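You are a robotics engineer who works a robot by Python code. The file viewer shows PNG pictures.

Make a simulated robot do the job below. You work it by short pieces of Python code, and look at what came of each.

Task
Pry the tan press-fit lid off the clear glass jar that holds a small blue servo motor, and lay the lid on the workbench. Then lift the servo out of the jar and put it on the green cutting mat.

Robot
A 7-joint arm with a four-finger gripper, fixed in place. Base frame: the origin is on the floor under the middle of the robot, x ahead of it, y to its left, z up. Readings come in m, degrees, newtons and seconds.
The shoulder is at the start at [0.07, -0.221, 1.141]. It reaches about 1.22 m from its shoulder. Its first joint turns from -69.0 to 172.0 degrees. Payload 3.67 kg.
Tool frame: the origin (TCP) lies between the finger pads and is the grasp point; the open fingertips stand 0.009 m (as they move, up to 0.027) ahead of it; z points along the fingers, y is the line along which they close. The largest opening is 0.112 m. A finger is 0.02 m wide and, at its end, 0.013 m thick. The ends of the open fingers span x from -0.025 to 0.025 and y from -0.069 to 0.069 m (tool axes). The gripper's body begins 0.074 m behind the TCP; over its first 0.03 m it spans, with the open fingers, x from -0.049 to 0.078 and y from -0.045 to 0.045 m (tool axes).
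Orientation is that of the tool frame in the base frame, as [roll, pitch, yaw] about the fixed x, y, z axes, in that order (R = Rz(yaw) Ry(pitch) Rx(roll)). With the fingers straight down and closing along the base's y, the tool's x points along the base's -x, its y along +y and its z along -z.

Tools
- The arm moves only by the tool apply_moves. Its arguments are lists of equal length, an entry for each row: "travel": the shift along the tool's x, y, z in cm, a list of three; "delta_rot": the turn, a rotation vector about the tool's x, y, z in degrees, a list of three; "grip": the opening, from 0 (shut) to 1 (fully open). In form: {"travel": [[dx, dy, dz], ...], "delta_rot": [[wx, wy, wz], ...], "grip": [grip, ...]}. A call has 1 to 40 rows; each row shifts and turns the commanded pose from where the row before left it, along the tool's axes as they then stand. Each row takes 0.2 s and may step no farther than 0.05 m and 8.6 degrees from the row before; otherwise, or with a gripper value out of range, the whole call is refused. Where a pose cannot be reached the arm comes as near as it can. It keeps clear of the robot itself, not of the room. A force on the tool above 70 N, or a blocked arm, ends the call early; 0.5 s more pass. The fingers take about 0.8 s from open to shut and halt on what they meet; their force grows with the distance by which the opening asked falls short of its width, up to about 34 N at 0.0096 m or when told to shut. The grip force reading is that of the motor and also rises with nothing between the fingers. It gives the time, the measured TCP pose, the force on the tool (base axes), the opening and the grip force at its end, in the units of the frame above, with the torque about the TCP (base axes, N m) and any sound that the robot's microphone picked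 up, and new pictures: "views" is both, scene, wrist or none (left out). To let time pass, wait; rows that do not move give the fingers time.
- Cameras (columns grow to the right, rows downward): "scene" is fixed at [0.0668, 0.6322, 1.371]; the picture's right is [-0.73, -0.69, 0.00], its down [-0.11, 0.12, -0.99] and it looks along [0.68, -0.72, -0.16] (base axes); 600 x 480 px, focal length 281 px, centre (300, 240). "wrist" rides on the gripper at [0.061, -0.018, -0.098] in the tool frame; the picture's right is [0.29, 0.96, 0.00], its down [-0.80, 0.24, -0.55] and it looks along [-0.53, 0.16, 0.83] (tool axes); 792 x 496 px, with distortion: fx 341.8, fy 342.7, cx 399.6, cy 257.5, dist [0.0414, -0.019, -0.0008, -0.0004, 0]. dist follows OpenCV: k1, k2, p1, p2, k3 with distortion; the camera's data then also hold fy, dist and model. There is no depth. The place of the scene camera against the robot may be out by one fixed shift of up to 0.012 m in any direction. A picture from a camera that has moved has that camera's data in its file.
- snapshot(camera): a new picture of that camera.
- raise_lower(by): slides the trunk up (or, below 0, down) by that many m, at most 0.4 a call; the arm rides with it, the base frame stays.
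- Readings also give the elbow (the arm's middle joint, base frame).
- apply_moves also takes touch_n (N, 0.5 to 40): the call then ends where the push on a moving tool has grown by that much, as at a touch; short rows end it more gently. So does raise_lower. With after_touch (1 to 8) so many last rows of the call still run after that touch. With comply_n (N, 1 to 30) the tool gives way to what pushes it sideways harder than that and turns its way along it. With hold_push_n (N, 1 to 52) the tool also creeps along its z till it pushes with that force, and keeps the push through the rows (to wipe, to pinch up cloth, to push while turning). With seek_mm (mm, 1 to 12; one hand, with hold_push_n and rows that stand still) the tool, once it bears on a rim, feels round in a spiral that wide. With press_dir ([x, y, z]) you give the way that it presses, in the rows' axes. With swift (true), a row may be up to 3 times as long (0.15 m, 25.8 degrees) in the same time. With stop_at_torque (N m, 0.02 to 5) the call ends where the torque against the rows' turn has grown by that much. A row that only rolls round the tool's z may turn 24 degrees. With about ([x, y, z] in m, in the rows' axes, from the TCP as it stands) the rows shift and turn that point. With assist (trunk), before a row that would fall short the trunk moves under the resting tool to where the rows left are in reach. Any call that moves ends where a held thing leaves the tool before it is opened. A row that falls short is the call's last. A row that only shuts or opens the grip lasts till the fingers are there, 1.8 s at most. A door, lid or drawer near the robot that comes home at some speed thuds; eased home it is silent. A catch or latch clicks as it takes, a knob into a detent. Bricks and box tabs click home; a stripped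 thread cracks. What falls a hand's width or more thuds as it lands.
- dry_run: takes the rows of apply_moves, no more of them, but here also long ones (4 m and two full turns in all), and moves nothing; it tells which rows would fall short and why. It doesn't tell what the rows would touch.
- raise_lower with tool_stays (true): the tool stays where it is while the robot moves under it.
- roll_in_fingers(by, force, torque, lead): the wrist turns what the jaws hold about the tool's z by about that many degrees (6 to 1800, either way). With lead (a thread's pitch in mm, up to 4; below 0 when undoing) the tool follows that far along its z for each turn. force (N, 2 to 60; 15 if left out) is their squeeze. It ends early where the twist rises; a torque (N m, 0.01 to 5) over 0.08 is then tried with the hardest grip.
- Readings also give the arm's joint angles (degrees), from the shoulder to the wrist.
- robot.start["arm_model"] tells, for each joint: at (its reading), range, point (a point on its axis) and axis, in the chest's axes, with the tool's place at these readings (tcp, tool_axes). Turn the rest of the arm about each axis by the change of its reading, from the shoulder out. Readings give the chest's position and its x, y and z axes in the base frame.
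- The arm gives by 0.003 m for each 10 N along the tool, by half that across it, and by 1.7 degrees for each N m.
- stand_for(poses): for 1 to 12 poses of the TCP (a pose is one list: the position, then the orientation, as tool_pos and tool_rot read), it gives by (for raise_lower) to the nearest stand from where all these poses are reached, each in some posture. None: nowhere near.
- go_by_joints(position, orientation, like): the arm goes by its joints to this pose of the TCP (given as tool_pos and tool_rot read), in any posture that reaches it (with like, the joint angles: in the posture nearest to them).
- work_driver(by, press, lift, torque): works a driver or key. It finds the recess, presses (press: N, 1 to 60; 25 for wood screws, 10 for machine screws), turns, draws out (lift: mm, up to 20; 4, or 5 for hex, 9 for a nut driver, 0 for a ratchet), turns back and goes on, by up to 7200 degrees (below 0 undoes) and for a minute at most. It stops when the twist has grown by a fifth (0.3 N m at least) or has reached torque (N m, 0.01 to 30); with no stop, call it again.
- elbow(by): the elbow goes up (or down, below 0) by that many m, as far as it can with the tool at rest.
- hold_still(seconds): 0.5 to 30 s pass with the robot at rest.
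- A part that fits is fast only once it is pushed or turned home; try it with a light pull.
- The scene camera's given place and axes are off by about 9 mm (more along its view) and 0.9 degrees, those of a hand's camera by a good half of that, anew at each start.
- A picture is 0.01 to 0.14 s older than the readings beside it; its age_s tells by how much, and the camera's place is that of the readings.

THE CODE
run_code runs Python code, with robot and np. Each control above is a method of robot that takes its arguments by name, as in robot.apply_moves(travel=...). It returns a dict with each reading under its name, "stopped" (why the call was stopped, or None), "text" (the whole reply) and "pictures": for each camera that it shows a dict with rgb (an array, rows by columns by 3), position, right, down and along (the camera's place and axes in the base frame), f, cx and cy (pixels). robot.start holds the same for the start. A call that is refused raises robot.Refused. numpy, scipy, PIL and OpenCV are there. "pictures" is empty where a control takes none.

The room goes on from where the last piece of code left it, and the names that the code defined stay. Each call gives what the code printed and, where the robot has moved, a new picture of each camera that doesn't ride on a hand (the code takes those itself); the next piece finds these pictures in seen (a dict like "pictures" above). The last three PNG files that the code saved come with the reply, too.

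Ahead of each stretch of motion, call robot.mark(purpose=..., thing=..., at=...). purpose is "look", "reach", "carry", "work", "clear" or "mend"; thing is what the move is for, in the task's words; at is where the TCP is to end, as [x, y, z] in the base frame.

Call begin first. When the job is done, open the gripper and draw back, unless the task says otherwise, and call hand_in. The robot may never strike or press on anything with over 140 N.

Request:
begin()

```text
The code runs in /workdir/runs/start0.
time_s: 0.0
tool_pos: [0.7256, 0.1035, 1.0819]
tool_rot: [-180.0, 0.0, -179.9]
ft_force: [0.1, 0.4, 0.4]
wrist_torque: [-0.03, 0.0, 0.02]
width: 0.1119
gripper_force: 0.0
joint angles: [149.1, -14.4, 22.1, 91.7, 0.3, -54.5, 26.0]
elbow: [0.3539, -0.0781, 1.5525]
trunk travel left (down, up): [-0.589, 0.251]
chest position: [0.0007, 0.0005, 1.1399]
chest axes: [[1.0, 0.0, -0.0002], [0.0, 1.0, 0.0001], [0.0002, -0.0001, 1.0]]
at 0 s; pictures: scene
```

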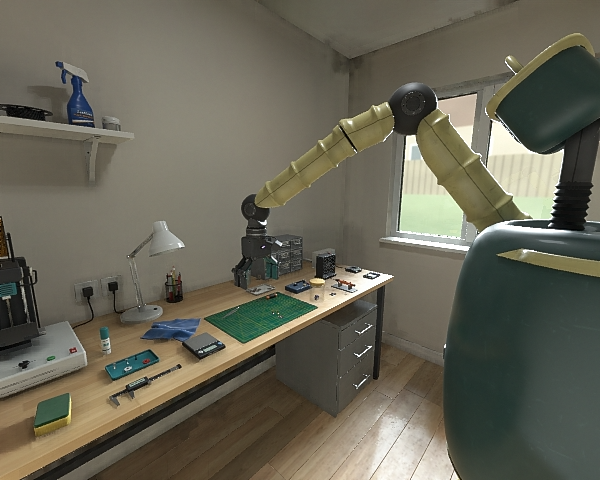

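```python
from PIL import Image
import cv2
print(robot.start.keys())
print(robot.start['arm_model'])
s=robot.snapshot(camera='scene'); w=robot.snapshot(camera='wrist')
S0=s['pictures']['scene']; W0=w['pictures']['wrist']
print({k:v for k,v in S0.items() if k!='rgb'}); print({k:v for k,v in W0.items() if k!='rgb'})
Image.fromarray(S0['rgb'][230:350,190:400]).resize((1260,720),Image.LANCZOS).save('s.png')
Image.fromarray(W0['rgb']).resize((1584,992),Image.LANCZOS).save('w.png')
```

```text
dict_keys(['stopped', 'text', 'time_s', 'tool_pos', 'tool_rot', 'ft_force', 'wrist_torque', 'width', 'gripper_force', 'joint angles', 'elbow', 'trunk travel left (down, up)', 'chest position', 'chest axes', 'pictures', 'arm_model'])
{'at': [149.1, -14.41, 22.14, 91.66, 0.32, -54.55, 26.02], 'range': [[-66.0, 170.0], [-23.0, 147.0], [-147.0, 147.0], [2.0, 144.0], [-164.0, 164.0], [-115.0, 115.0], [-172.0, 172.0]], 'point': [[0.0698, -0.1361, 0.0001], [0.0698, -0.2214, 0.0001], [0.1474, -0.1825, 0.1298], [0.3557, -0.0786, 0.412], [0.4871, -0.0142, 0.3527], [0.726, 0.1025, 0.1634], [0.726, 0.1025, 0.1084]], 'axis': [[0.0, -1.0, 0.0001], [0.8581, 0.0, -0.5134], [0.4973, 0.249, 0.8311], [-0.4417, 0.8971, -0.0045], [0.732, 0.3575, -0.5799], [0.4388, -0.8986, 0.0], [0.0001, 0.0001, -1.0]], 'slides': [False, False, False, False, False, False, False], 'tcp': [0.726, 0.1026, -0.0581], 'tool_axes': [[-1.0, -0.0002, -0.0001], [-0.0002, 1.0, 0.0001], [0.0001, 0.0001, -1.0]]}
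{'position': array([0.0668, 0.6322, 1.371 ]), 'right': array([-0.726 , -0.6877,  0.    ]), 'down': array([-0.1106,  0.1168, -0.987 ]), 'along': array([ 0.6788, -0.7165, -0.1608]), 'f': 281.0, 'cx': 300.0, 'cy': 240.0, 'age_s': 0.037}
{'position': array([0.6664, 0.0838, 1.1811]), 'right': array([-0.2881,  0.9576, -0.    ]), 'down': array([0.7967, 0.2397, 0.5549]), 'along': array([ 0.5313,  0.1599, -0.832 ]), 'f': 341.8, 'cx': 399.6, 'cy': 257.5, 'fy': 342.7, 'dist': array([ 0.0414, -0.019 , -0.0008, -0.0004,  0.    ]), 'model': 'radial', 'age_s': 0.028}
at 0 s; pictures: s.png, w.png
```

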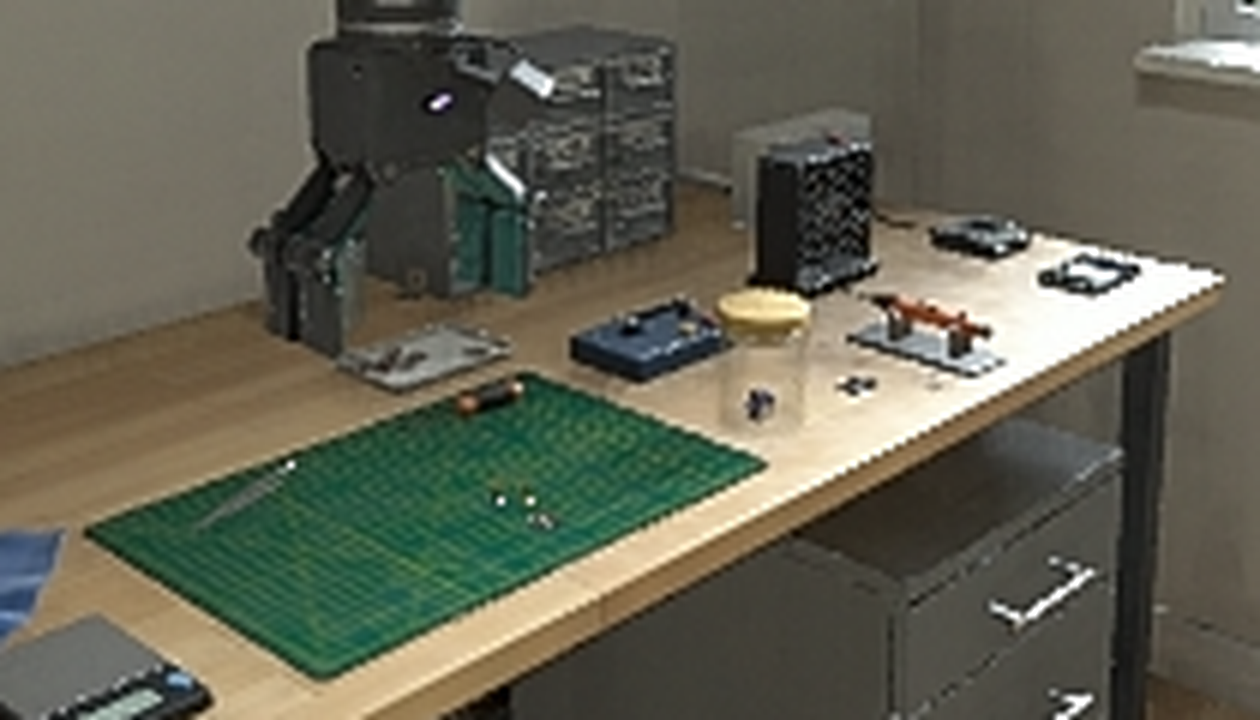

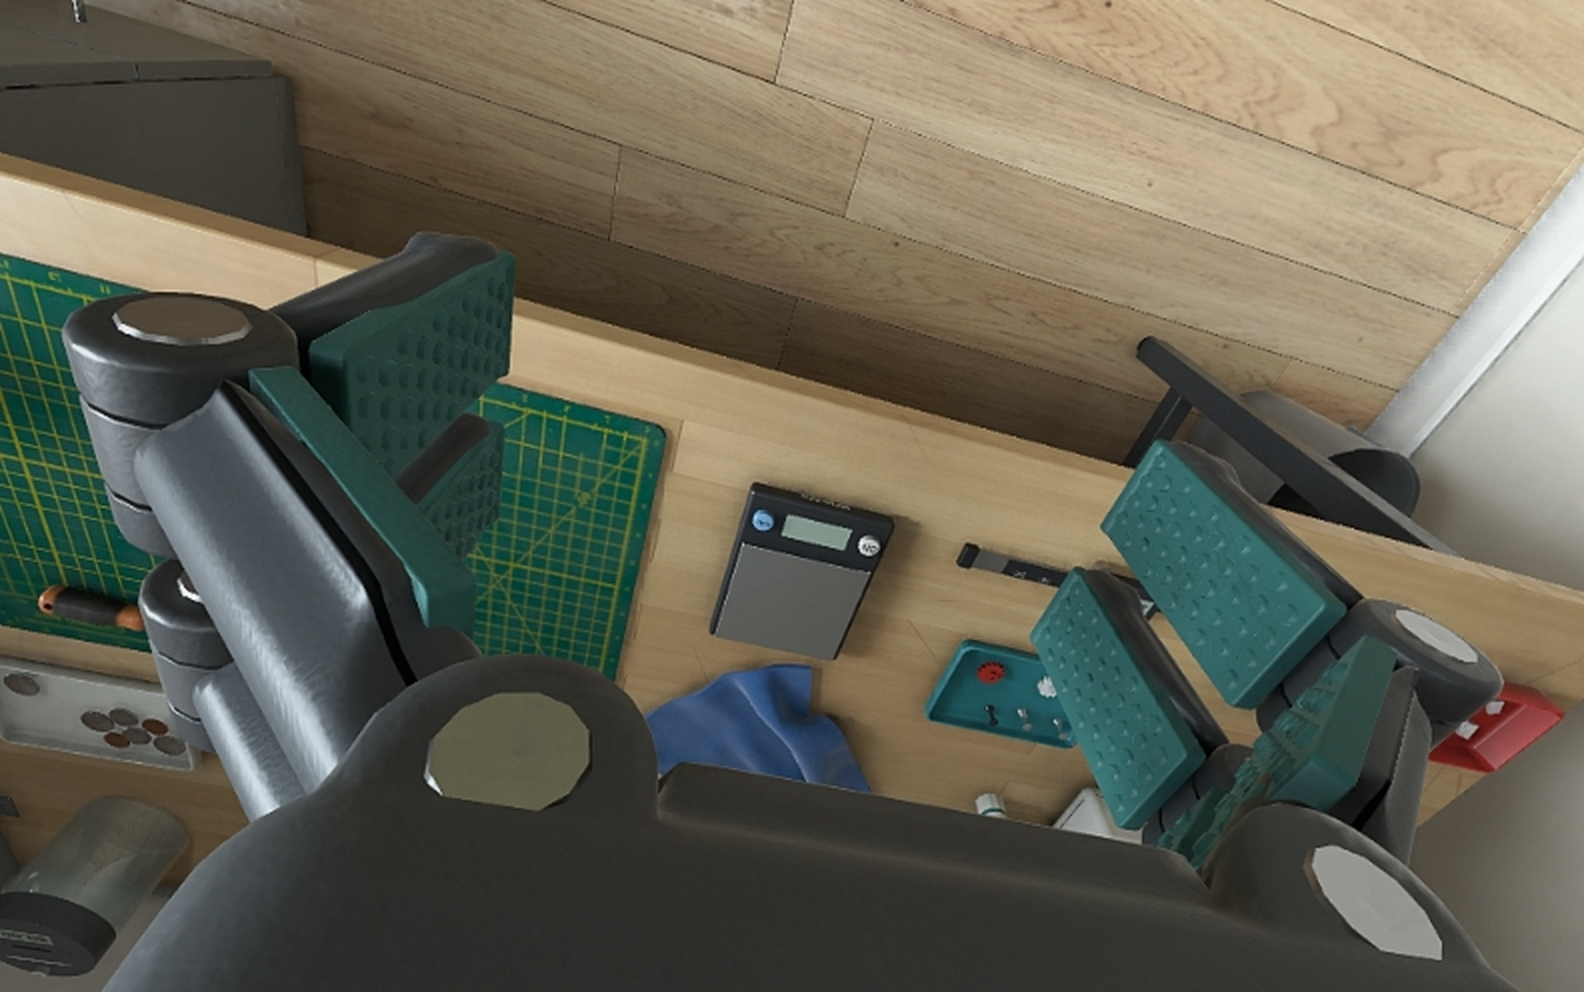

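```python
from scipy.spatial.transform import Rotation as Rot
def ray(P,u,v):
    if 'dist' in P:
        K=np.array([[P['f'],0,P['cx']],[0,P['fy'],P['cy']],[0,0,1]])
        x,y=cv2.undistortPoints(np.array([[[u,v]]],float),K,np.array(P['dist'])).ravel()
    else: x,y=(u-P['cx'])/P['f'],(v-P['cy'])/P['f']
    d=x*np.array(P['right'])+y*np.array(P['down'])+np.array(P['along'])
    return np.array(P['position']),d/np.linalg.norm(d)
def onz(P,u,v,z):
    o,d=ray(P,u,v); return o+d*(z-o[2])/d[2]
def proj(P,X):
    X=np.atleast_2d(X)-np.array(P['position'])
    c=np.stack([X@np.array(P['right']),X@np.array(P['down']),X@np.array(P['along'])],1)
    if 'dist' in P:
        K=np.array([[P['f'],0,P['cx']],[0,P['fy'],P['cy']],[0,0,1]])
        return cv2.projectPoints(c,np.zeros(3),np.zeros(3),K,np.array(P['dist']))[0].reshape(-1,2)
    return np.stack([P['cx']+P['f']*c[:,0]/c[:,2],P['cy']+P['f']*c[:,1]/c[:,2]],1)
def tri(*obs):
    A=np.zeros((3,3));b=np.zeros(3);rs=[ray(*o) for o in obs]
    for o,d in rs:
        M=np.eye(3)-np.outer(d,d);A+=M;b+=M@o
    X=np.linalg.solve(A,b)
    return X,[np.linalg.norm(np.cross(X-o,d)) for o,d in rs]
def crop(P,x0,y0,x1,y1,k,name,m=Image.LANCZOS):
    Image.fromarray(P['rgb'][y0:y1,x0:x1]).resize(((x1-x0)*k,(y1-y0)*k),m).save(name)
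np.set_printoptions(precision=4,suppress=True)
print(tri((S0,243.7,343),(W0,333,212)))
print(tri((S0,190+180/6-.5,230+682/6-.5),(W0,381,260)))
print(tri((S0,190+518/6-.5,230+390/6-.5),(W0,22,299)))
acc=np.mean([robot.snapshot(camera='scene')['pictures']['scene']['rgb'].astype(float) for i in range(8)],0)
Sa=dict(S0);Sa['rgb']=acc.astype(np.uint8)
crop(Sa,280,255,370,320,14,'s.png',Image.BICUBIC)
crop(Sa,0,200,400,480,4,'s2.png',Image.BICUBIC)
```

```text
(array([0.866 , 0.0702, 0.8277]), [np.float64(0.01374987639167401), np.float64(0.013749876391674127)])
(array([0.9142, 0.1401, 0.8329]), [np.float64(0.015742695548066437), np.float64(0.015742695548066465)])
(array([ 1.005 , -0.2082,  0.9092]), [np.float64(0.009863672415402815), np.float64(0.00986367241540271)])
at 0 s; pictures: s.png, s2.png
```

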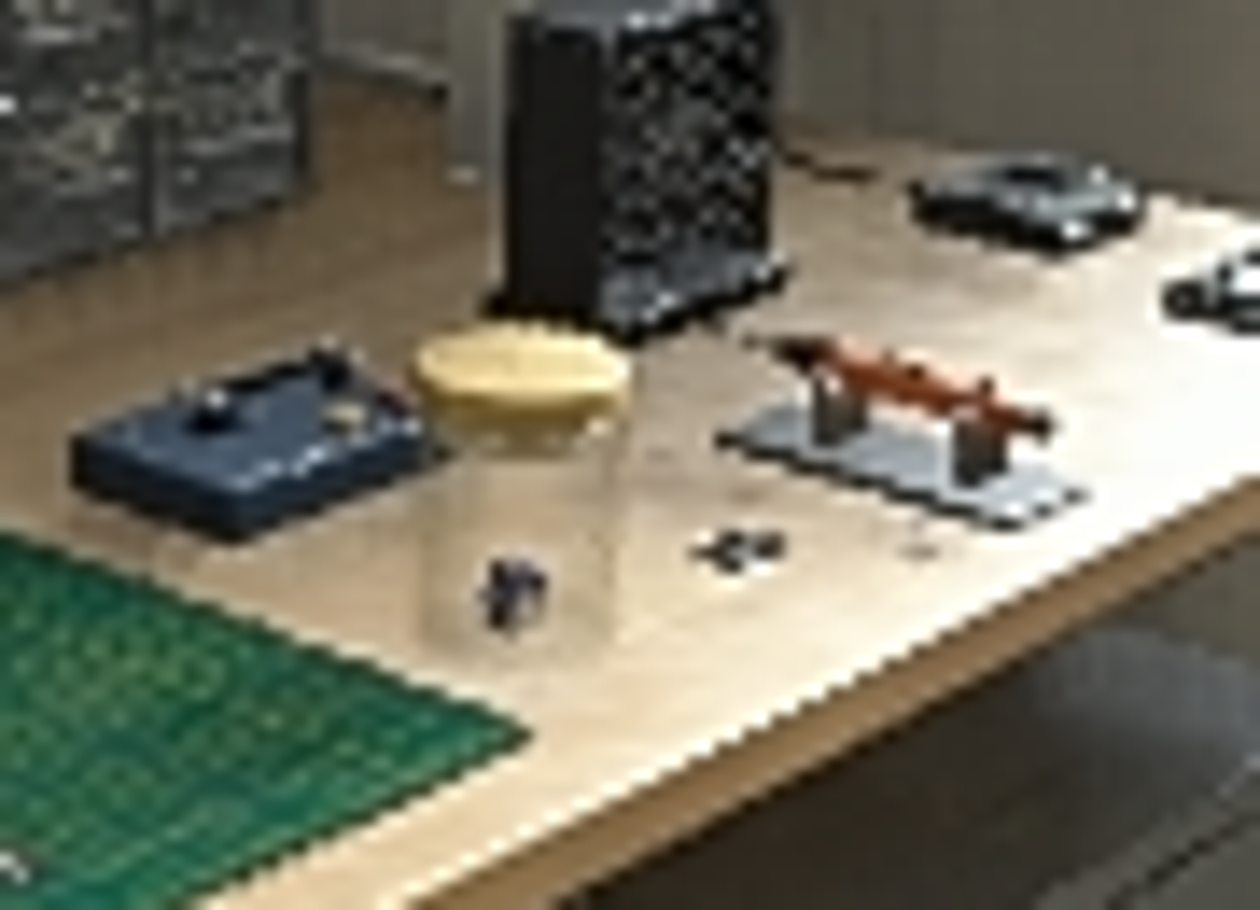

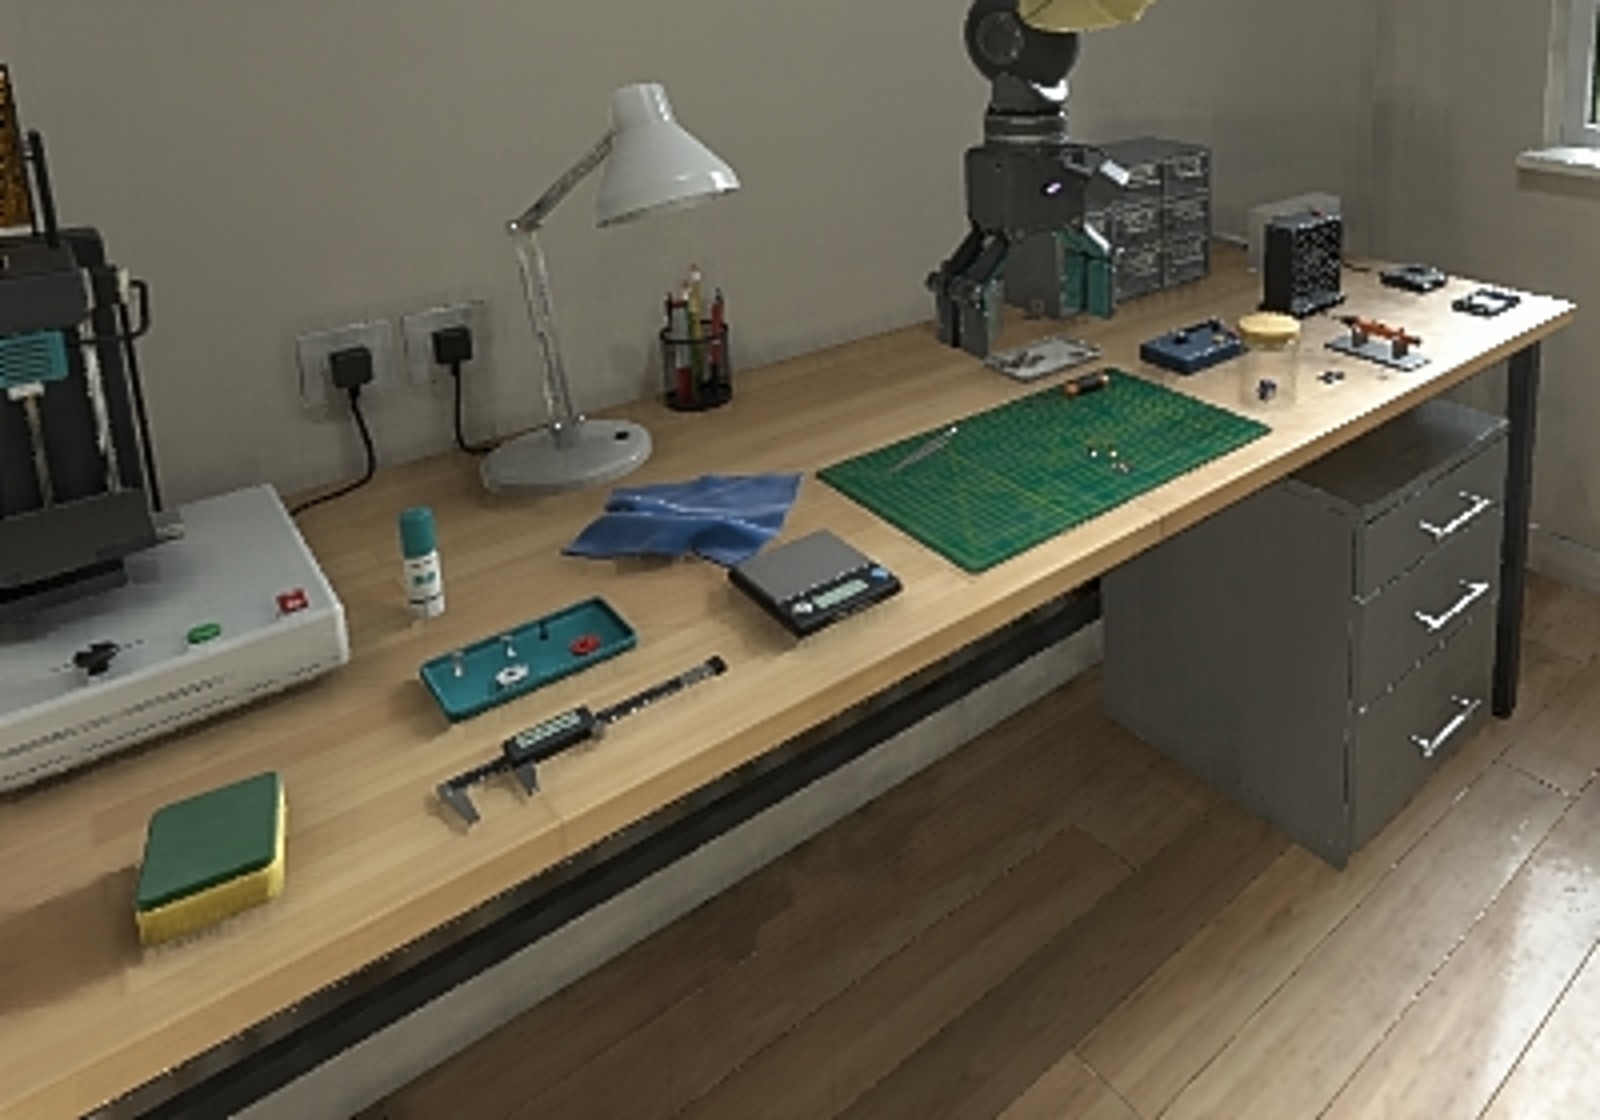

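```python
for z in (0.80,0.83,0.86):
    print(z,'jar',onz(S0,316.7,299.5,z),'mat',onz(S0,243.7,343,z),onz(S0,317.5,307,z),onz(S0,277.5,291.5,z),onz(S0,204,318,z))
    J=onz(S0,316.7,299.5,z); o,d=ray(S0,316.8,280.7); t=np.linalg.norm((J-o)[:2])/np.linalg.norm(d[:2]); print(o+d*t, 15.3/281*np.dot(J-o,S0['along']))
    print('wrist mat corner',onz(W0,333,212,z),'edge',onz(W0,300,163,z),onz(W0,550,229,z),onz(W0,10,80,z))
```

```text
0.8 jar [ 1.0122 -0.4991  0.8   ] mat [0.9231 0.0466 0.8   ] [ 0.9421 -0.4222  0.8   ] [ 1.2644 -0.4374  0.8   ] [1.2437 0.0423 0.8   ]
[ 1.0125 -0.4988  0.9072] 0.08407315024522585
wrist mat corner [0.8692 0.0594 0.8   ] edge [0.82  0.013 0.8  ] [0.8139 0.3263 0.8   ] [ 0.8204 -0.2689  0.8   ]
0.83 jar [ 0.9625 -0.4396  0.83  ] mat [0.8781 0.0774 0.83  ] [ 0.8961 -0.3668  0.83  ] [ 1.2015 -0.3812  0.83  ] [1.1819 0.0733 0.83  ]
[ 0.9628 -0.4394  0.9316] 0.07965599699241191
wrist mat corner [0.8532 0.0613 0.83  ] edge [0.8079 0.0186 0.83  ] [0.8023 0.3072 0.83  ] [ 0.8082 -0.2411  0.83  ]
0.86 jar [ 0.9128 -0.3802  0.86  ] mat [0.8331 0.1082 0.86  ] [ 0.8501 -0.3114  0.86  ] [ 1.1386 -0.325   0.86  ] [1.12   0.1043 0.86  ]
[ 0.9132 -0.3799  0.9559] 0.07523884373959792
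wrist mat corner [0.8373 0.0633 0.86  ] edge [0.7958 0.0241 0.86  ] [0.7907 0.2881 0.86  ] [ 0.7961 -0.2134  0.86  ]
at 0 s; pictures: none, as the robot has not moved
```

```python
from scipy.spatial.transform import Slerp
last=robot.start
def RR(r): return Rot.from_euler('xyz',r,degrees=True)
def state():
    global last
    last=robot.snapshot(camera='wrist'); return last
print(w.keys())
cmd={'p':np.array(robot.start['tool_pos'],float),'R':RR(robot.start['tool_rot']),'g':1.0}
def down(yaw): return Rot.from_euler('xyz',[180,0,yaw],degrees=True)
def rows_from(poses):
    p,R=cmd['p'],cmd['R'];T=[];D=[];G=[]
    for q,Q,g in poses:
        T.append((R.inv().apply(q-p)*100).tolist());D.append((R.inv()*Q).as_rotvec(degrees=True).tolist());G.append(float(np.clip(g,0,1)));p,R=q,Q
    return dict(travel=T,delta_rot=D,grip=G)
def line(p1,R1=None,g1=None,step=0.035,astep=6,ease=True,frm=None,nmin=1):
    p0,R0,g0=frm if frm else (cmd['p'],cmd['R'],cmd['g'])
    p1=np.array(p1,float);R1=R0 if R1 is None else R1;g1=g0 if g1 is None else g1
    n=max(np.linalg.norm(p1-p0)/step,np.degrees((R0.inv()*R1).magnitude())/astep)
    n=max(nmin,int(np.ceil(n*(1.3 if ease else 1))))
    sl=Slerp([0,1],Rot.concatenate([R0,R1]));out=[]
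    for i in range(1,n+1):
        s=i/n
        if ease: s=0.4*s+0.6*(3*s*s-2*s**3)
        s=min(s,1)
        out.append((p0+(p1-p0)*s,sl(s),g0+(g1-g0)*s))
    return out
def show(r):
    print({k:r.get(k) for k in ('stopped','time_s','tool_pos','tool_rot','ft_force','wrist_torque','width','gripper_force','joint angles')})
    for l in r['text'].splitlines():
        if 'sound' in l.lower() or 'heard' in l.lower(): print(l)
def run(poses,**kw):
    global last
    r=robot.apply_moves(**rows_from(poses),**kw);last=r
    if r['stopped'] or kw.get('hold_push_n') or kw.get('comply_n'):
        cmd['p']=np.array(r['tool_pos'],float);cmd['R']=RR(r['tool_rot']);cmd['g']=poses[-1][2]
    else: cmd['p'],cmd['R'],cmd['g']=poses[-1]
    show(r);return r
def wpic(n=1):
    ps=[robot.snapshot(camera='wrist')['pictures']['wrist'] for i in range(n)]
    P=dict(ps[-1]);P['rgb']=np.mean([p['rgb'].astype(float) for p in ps],0).round().astype(np.uint8);return P
def full(P,name='w.png'): Image.fromarray(P['rgb']).resize((1584,992),Image.LANCZOS).save(name)
ps=line([0.87,-0.33,1.06],down(180))
print(robot.dry_run(**rows_from(ps))['text'])
robot.mark(purpose='reach',thing='tan lid of the glass jar',at=[0.87,-0.33,1.06])
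r=run(ps); print(r['text'])
W1=wpic(3);full(W1)
```

```text
dict_keys(['stopped', 'text', 'taken', 'pictures'])
every row is in reach
{'stopped': None, 'time_s': 4.0, 'tool_pos': [0.8697, -0.3309, 1.0599], 'tool_rot': [179.9, -0.1, -179.9], 'ft_force': [-0.4, 0.6, 0.0], 'wrist_torque': [0.0, -0.02, 0.0], 'width': 0.1119, 'gripper_force': 0.1, 'joint angles': [138.0, 12.9, 4.0, 79.0, -14.1, -59.8, 1.5]}
time_s: 4.0
tool_pos: [0.8697, -0.3309, 1.0599]
tool_rot: [179.9, -0.1, -179.9]
ft_force: [-0.4, 0.6, 0.0]
wrist_torque: [0.0, -0.02, 0.0]
width: 0.1119
gripper_force: 0.1
joint angles: [138.0, 12.9, 4.0, 79.0, -14.1, -59.8, 1.5]
elbow: [0.435, -0.3371, 1.4932]
joints allow a turn about the tool's z of: [200.0, -200.0]
trunk travel left (down, up): [-0.589, 0.251]
chest position: [0.0006, 0.0005, 1.1397]
chest axes: [[1.0, 0.0, -0.0001], [0.0, 1.0, 0.0001], [0.0001, -0.0001, 1.0]]
at 4 s; pictures: scene, w.png
```

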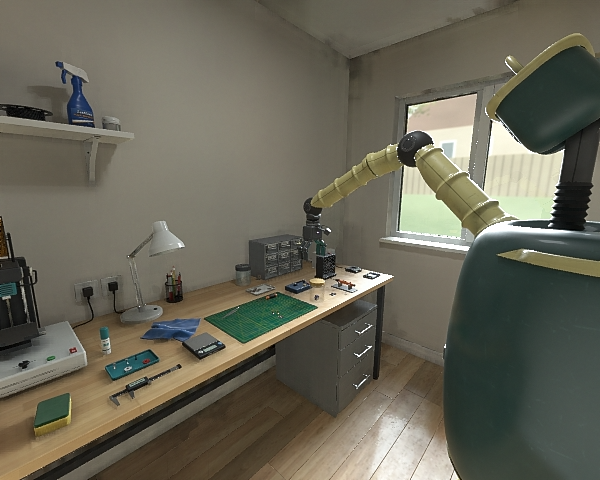

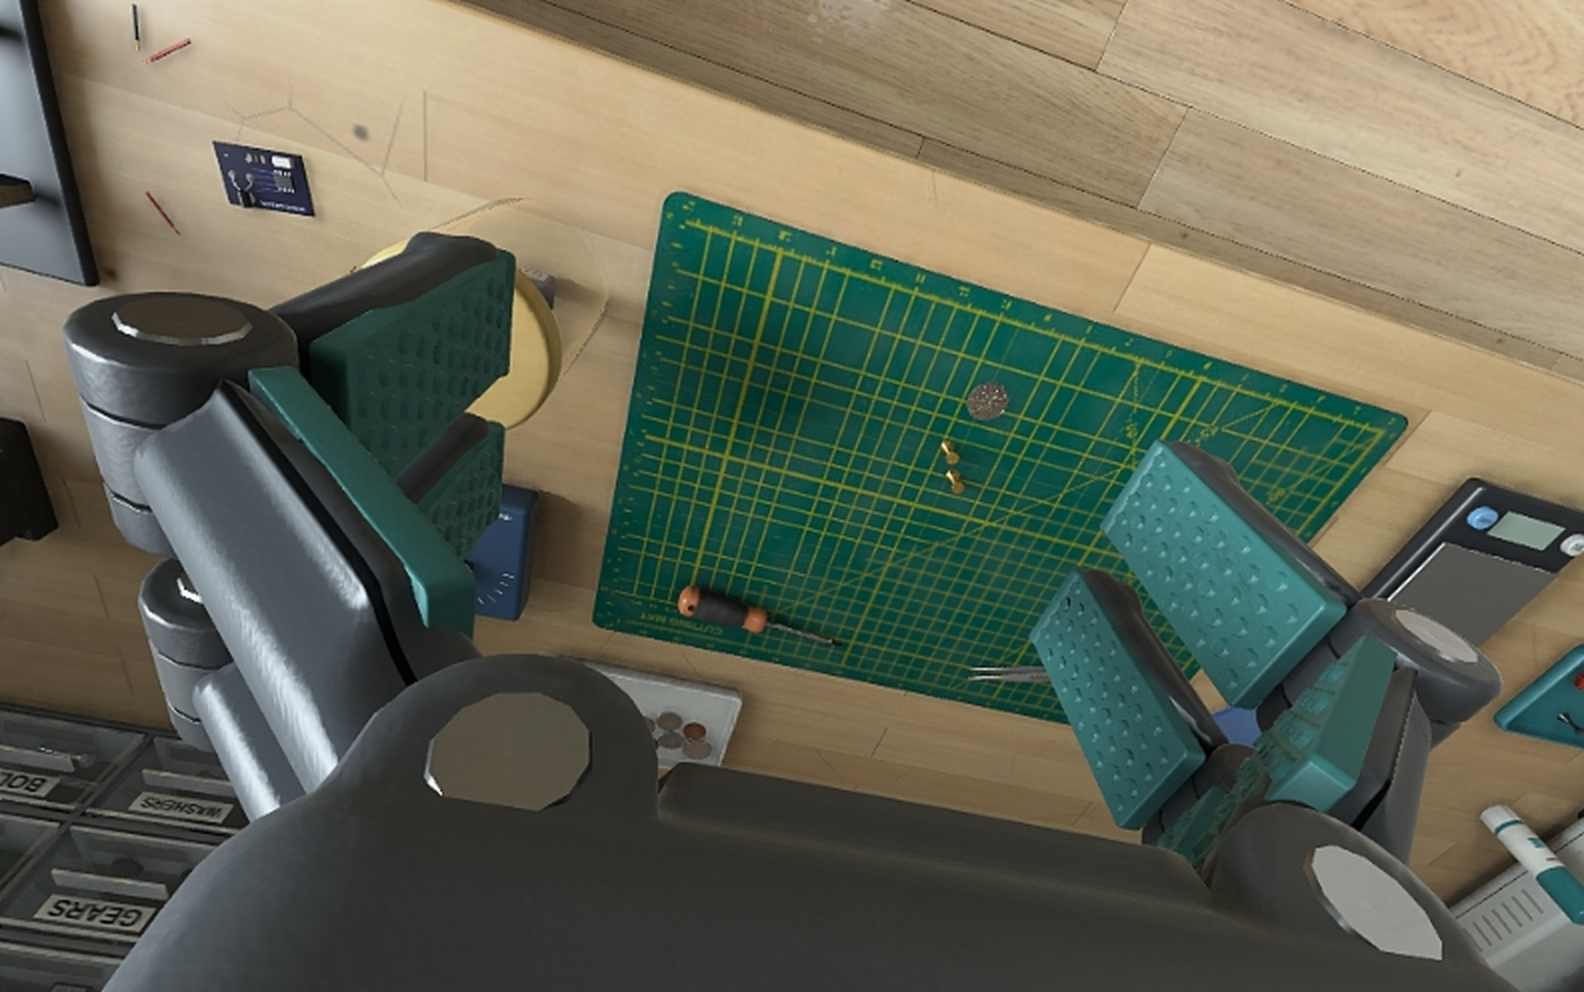

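```python
h=lambda P,u,v:(P,u/2-.25,v/2-.25)
print(tri(h(W0,665,425),h(W1,1408,417)))
print(tri(h(W0,762,520),h(W1,1483,518)))
print(tri(h(W0,48,600),h(W1,686,600)))
print(tri(h(W0,154,727),h(W1,694,732)))
print(tri(h(W0,683,421),h(W1,1427,410)))
for z in (.82,.83,.84): print(onz(*h(W1,530,275),z),onz(*h(W1,455,330),z+.1),onz(*h(W1,670,192),z))
crop(W1,150,80,330,230,7,'c.png')
```

```text
(array([0.8812, 0.0567, 0.7759]), [np.float64(0.0013357743867044376), np.float64(0.001335774386704545)])
(array([0.9216, 0.1339, 0.7956]), [np.float64(0.0016515227871421985), np.float64(0.0016515227871420001)])
(array([ 1.1323, -0.3355,  0.7982]), [np.float64(0.002349024815479355), np.float64(0.0023490248154789)])
(array([ 1.2771, -0.3005,  0.7886]), [np.float64(0.0015958722976220083), np.float64(0.0015958722976220196)])
(array([0.8753, 0.0671, 0.7737]), [np.float64(0.0021070543624805748), np.float64(0.002107054362480593)])
[ 0.9307 -0.449   0.82  ] [ 0.9221 -0.4438  0.92  ] [ 0.8753 -0.3915  0.82  ]
[ 0.9271 -0.4461  0.83  ] [ 0.9174 -0.4399  0.93  ] [ 0.8734 -0.3903  0.83  ]
[ 0.9236 -0.4432  0.84  ] [ 0.9127 -0.436   0.94  ] [ 0.8715 -0.3891  0.84  ]
at 4 s; pictures: c.png
```

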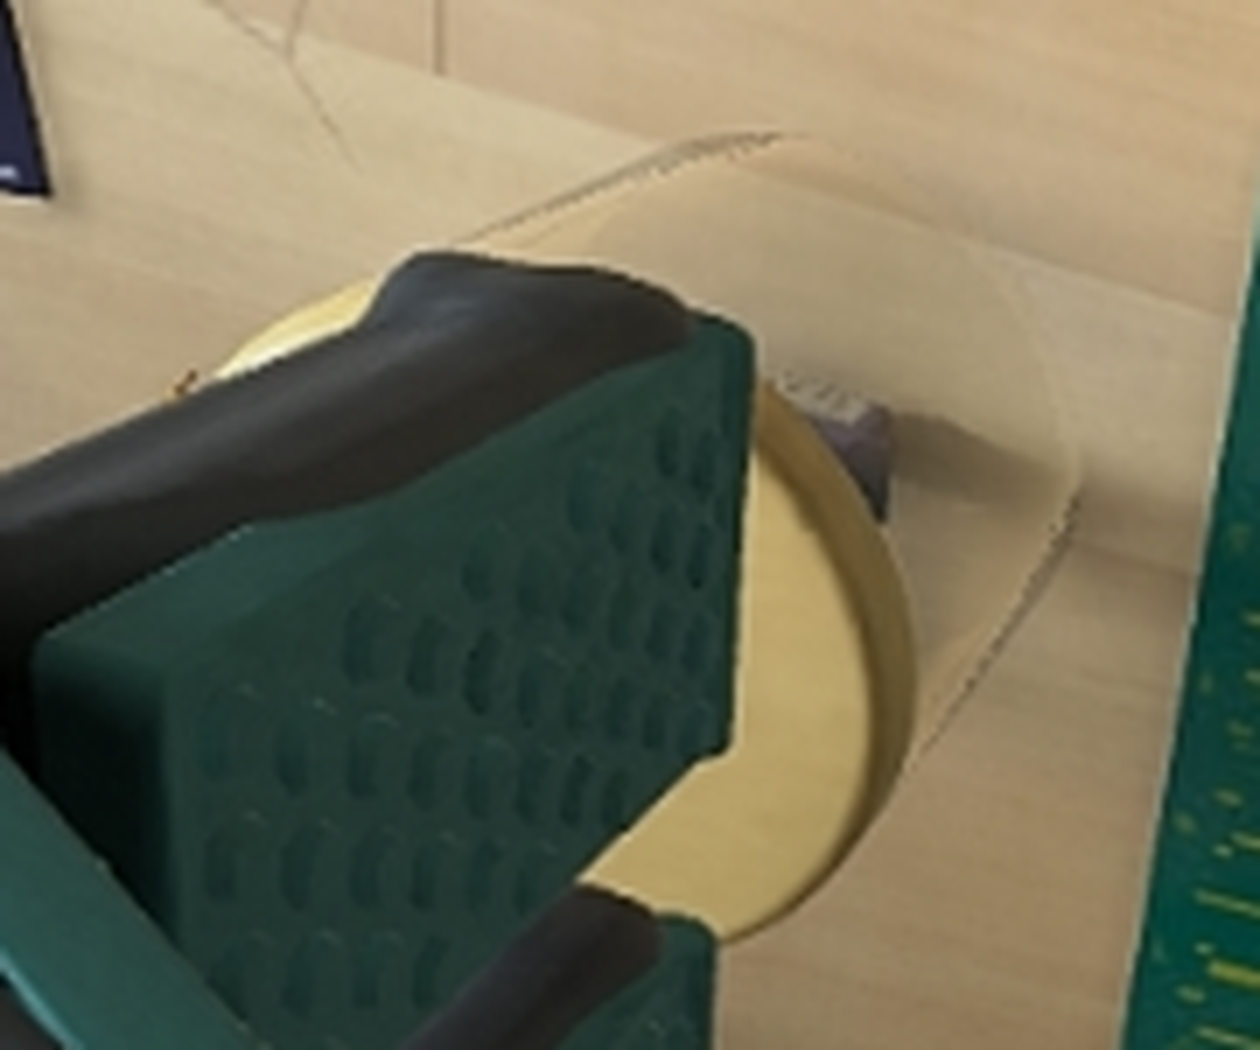

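```python
robot.mark(purpose='reach',thing='tan lid of the glass jar',at=[0.93,-0.455,0.99])
r=run(line([0.93,-0.455,0.99]))
W2=wpic(4);full(W2)
```

```text
{'stopped': None, 'time_s': 5.7, 'tool_pos': [0.9294, -0.4584, 0.9903], 'tool_rot': [179.8, 0.0, 179.9], 'ft_force': [0.5, -0.4, -0.1], 'wrist_torque': [-0.06, 0.01, 0.0], 'width': 0.1119, 'gripper_force': 0.2, 'joint angles': [125.7, 19.8, 3.5, 62.2, -15.9, -63.4, -6.9]}
at 6 s; pictures: scene, w.png
```

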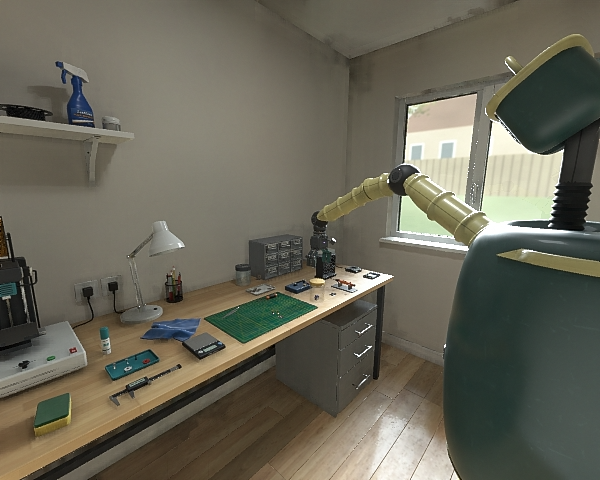

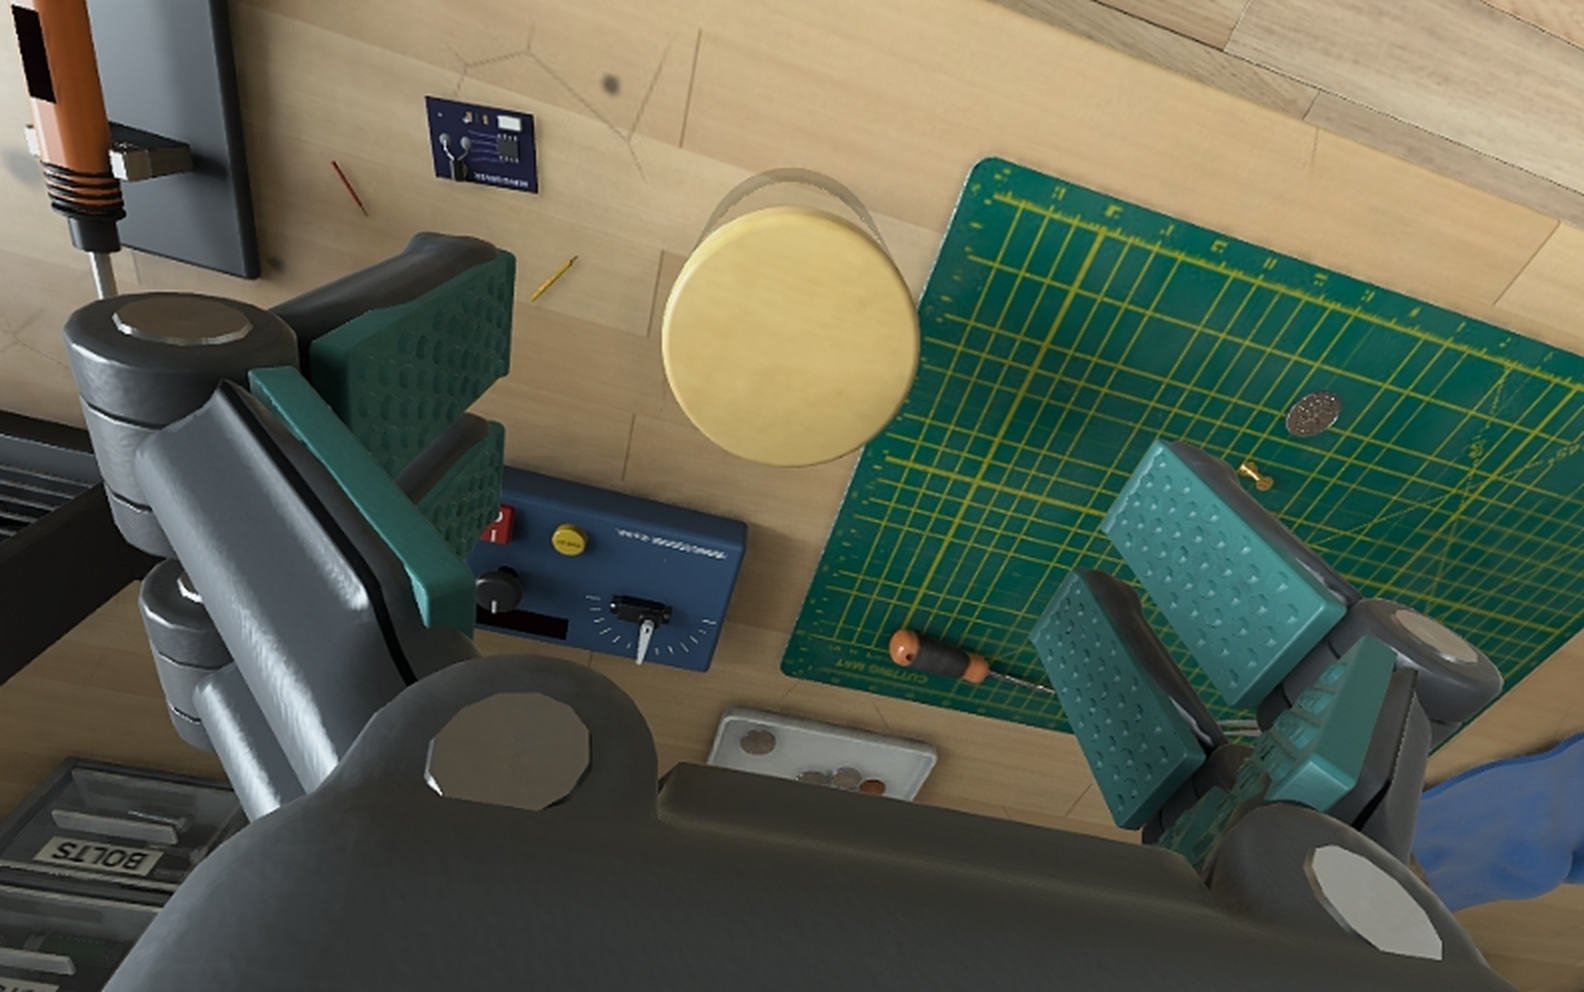

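```python
print({k:v for k,v in W2.items() if k!='rgb'})
print({k:v for k,v in W1.items() if k!='rgb'})
for a,b in [((213,141),(426,96)),((315,216),(539,193)),((360,132),(611,84)),((988,401),(1313,413)),((723,456),(980,483)),((1151,243),(1561,221)),((425,90),(700,29)),((777,251),(1101,233)),((694,732),(872,787))]:
    print(tri(h(W1,*a),h(W2,*b)))
crop(W2,310,70,480,250,6,'c.png')
crop(seen['scene'],280,215,370,320,10,'s.png',Image.BICUBIC)
print(proj(S0,last['tool_pos']))
```

```text
{'position': array([ 0.8692, -0.4772,  1.0902]), 'right': array([-0.2891,  0.9573,  0.0044]), 'down': array([0.7982, 0.2385, 0.5532]), 'along': array([ 0.5286,  0.1635, -0.833 ]), 'f': 341.8, 'cx': 399.6, 'cy': 257.5, 'fy': 342.7, 'dist': array([ 0.0414, -0.019 , -0.0008, -0.0004,  0.    ]), 'model': 'radial', 'age_s': 0.021}
{'position': array([ 0.8095, -0.3507,  1.16  ]), 'right': array([-0.288 ,  0.9576,  0.0012]), 'down': array([0.7977, 0.2393, 0.5536]), 'along': array([ 0.5299,  0.1604, -0.8328]), 'f': 341.8, 'cx': 399.6, 'cy': 257.5, 'fy': 342.7, 'dist': array([ 0.0414, -0.019 , -0.0008, -0.0004,  0.    ]), 'model': 'radial', 'age_s': 0.018}
(array([ 0.9227, -0.604 ,  0.7889]), [np.float64(0.0006581909212770016), np.float64(0.0006581909212773293)])
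(array([ 0.9439, -0.5621,  0.7877]), [np.float64(0.000791874134286561), np.float64(0.000791874134286475)])
(array([ 0.8992, -0.54  ,  0.7857]), [np.float64(0.0008418649997312042), np.float64(0.0008418649997309899)])
(array([ 0.9373, -0.1954,  0.784 ]), [np.float64(0.0015650880257886647), np.float64(0.0015650880257886098)])
(array([ 1.0133, -0.3374,  0.7941]), [np.float64(0.0008554392326296851), np.float64(0.0008554392326290788)])
(array([ 0.8344, -0.1502,  0.7779]), [np.float64(0.0012260751355660869), np.float64(0.0012260751355662747)])
(array([ 0.8733, -0.5121,  0.7825]), [np.float64(0.0007565847379125371), np.float64(0.0007565847379125167)])
(array([ 0.8924, -0.3377,  0.786 ]), [np.float64(0.0007432929027072314), np.float64(0.0007432929027070923)])
(array([ 1.2707, -0.301 ,  0.7892]), [np.float64(0.0020572739630678265), np.float64(0.0020572739630676587)])
[[324.3501 270.0968]]
at 6 s; pictures: c.png, s.png
```

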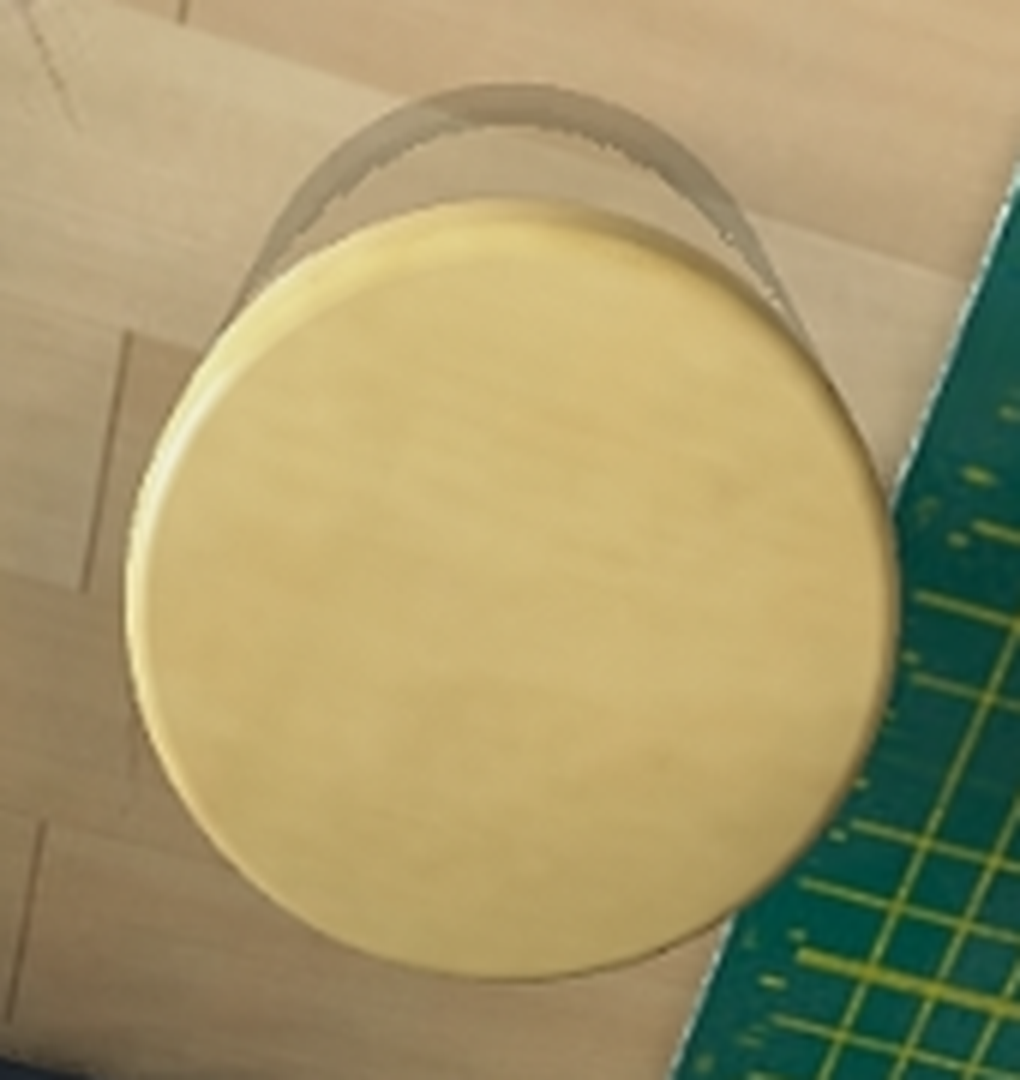

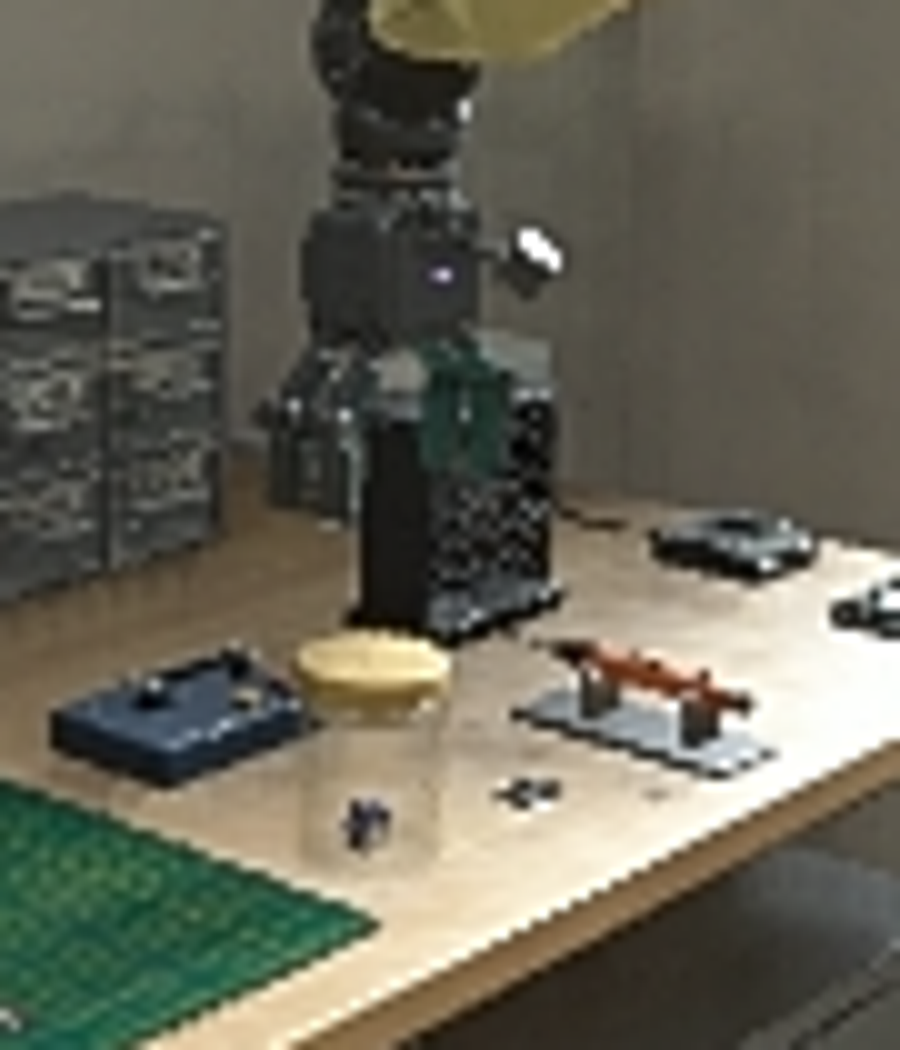

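```python
crop(W2,200,105,290,290,6,'a.png'); crop(W2,500,205,690,425,5,'b.png')
Rt=RR(robot.start['tool_rot']);pt=np.array(robot.start['tool_pos'])
Rc0=Rt.inv().as_matrix()@np.stack([W0['right'],W0['down'],W0['along']],1); pc0=Rt.inv().apply(W0['position']-pt)
print(Rc0,pc0)
Rt=RR(last['tool_rot']);pt=np.array(last['tool_pos'])
print(Rt.inv().as_matrix()@np.stack([W2['right'],W2['down'],W2['along']],1),Rt.inv().apply(W2['position']-pt))
PT=dict(W2);PT.update(position=pc0,right=Rc0[:,0],down=Rc0[:,1],along=Rc0[:,2])
tips=np.array([[x,y,0.009] for y in (.056,-.056) for x in (.025,.005,-.005,-.025)])
print(proj(PT,tips)*2+.5)
```

```text
[[ 0.2864 -0.7971 -0.5316]
 [ 0.9581  0.2383  0.159 ]
 [-0.     -0.5549  0.832 ]] [ 0.0592 -0.0196 -0.0992]
[[ 0.2908 -0.7978 -0.5283]
 [ 0.9568  0.2418  0.1615]
 [-0.0011 -0.5524  0.8336]] [ 0.0602 -0.0186 -0.1   ]
[[1159.2469  430.4961]
 [1098.8566  521.7568]
 [1072.4371  561.8668]
 [1025.6422  633.256 ]
 [ 497.4456  234.4355]
 [ 491.8274  359.3527]
 [ 489.2407  413.0738]
 [ 484.4214  506.9713]]
at 6 s; pictures: a.png, b.png
```

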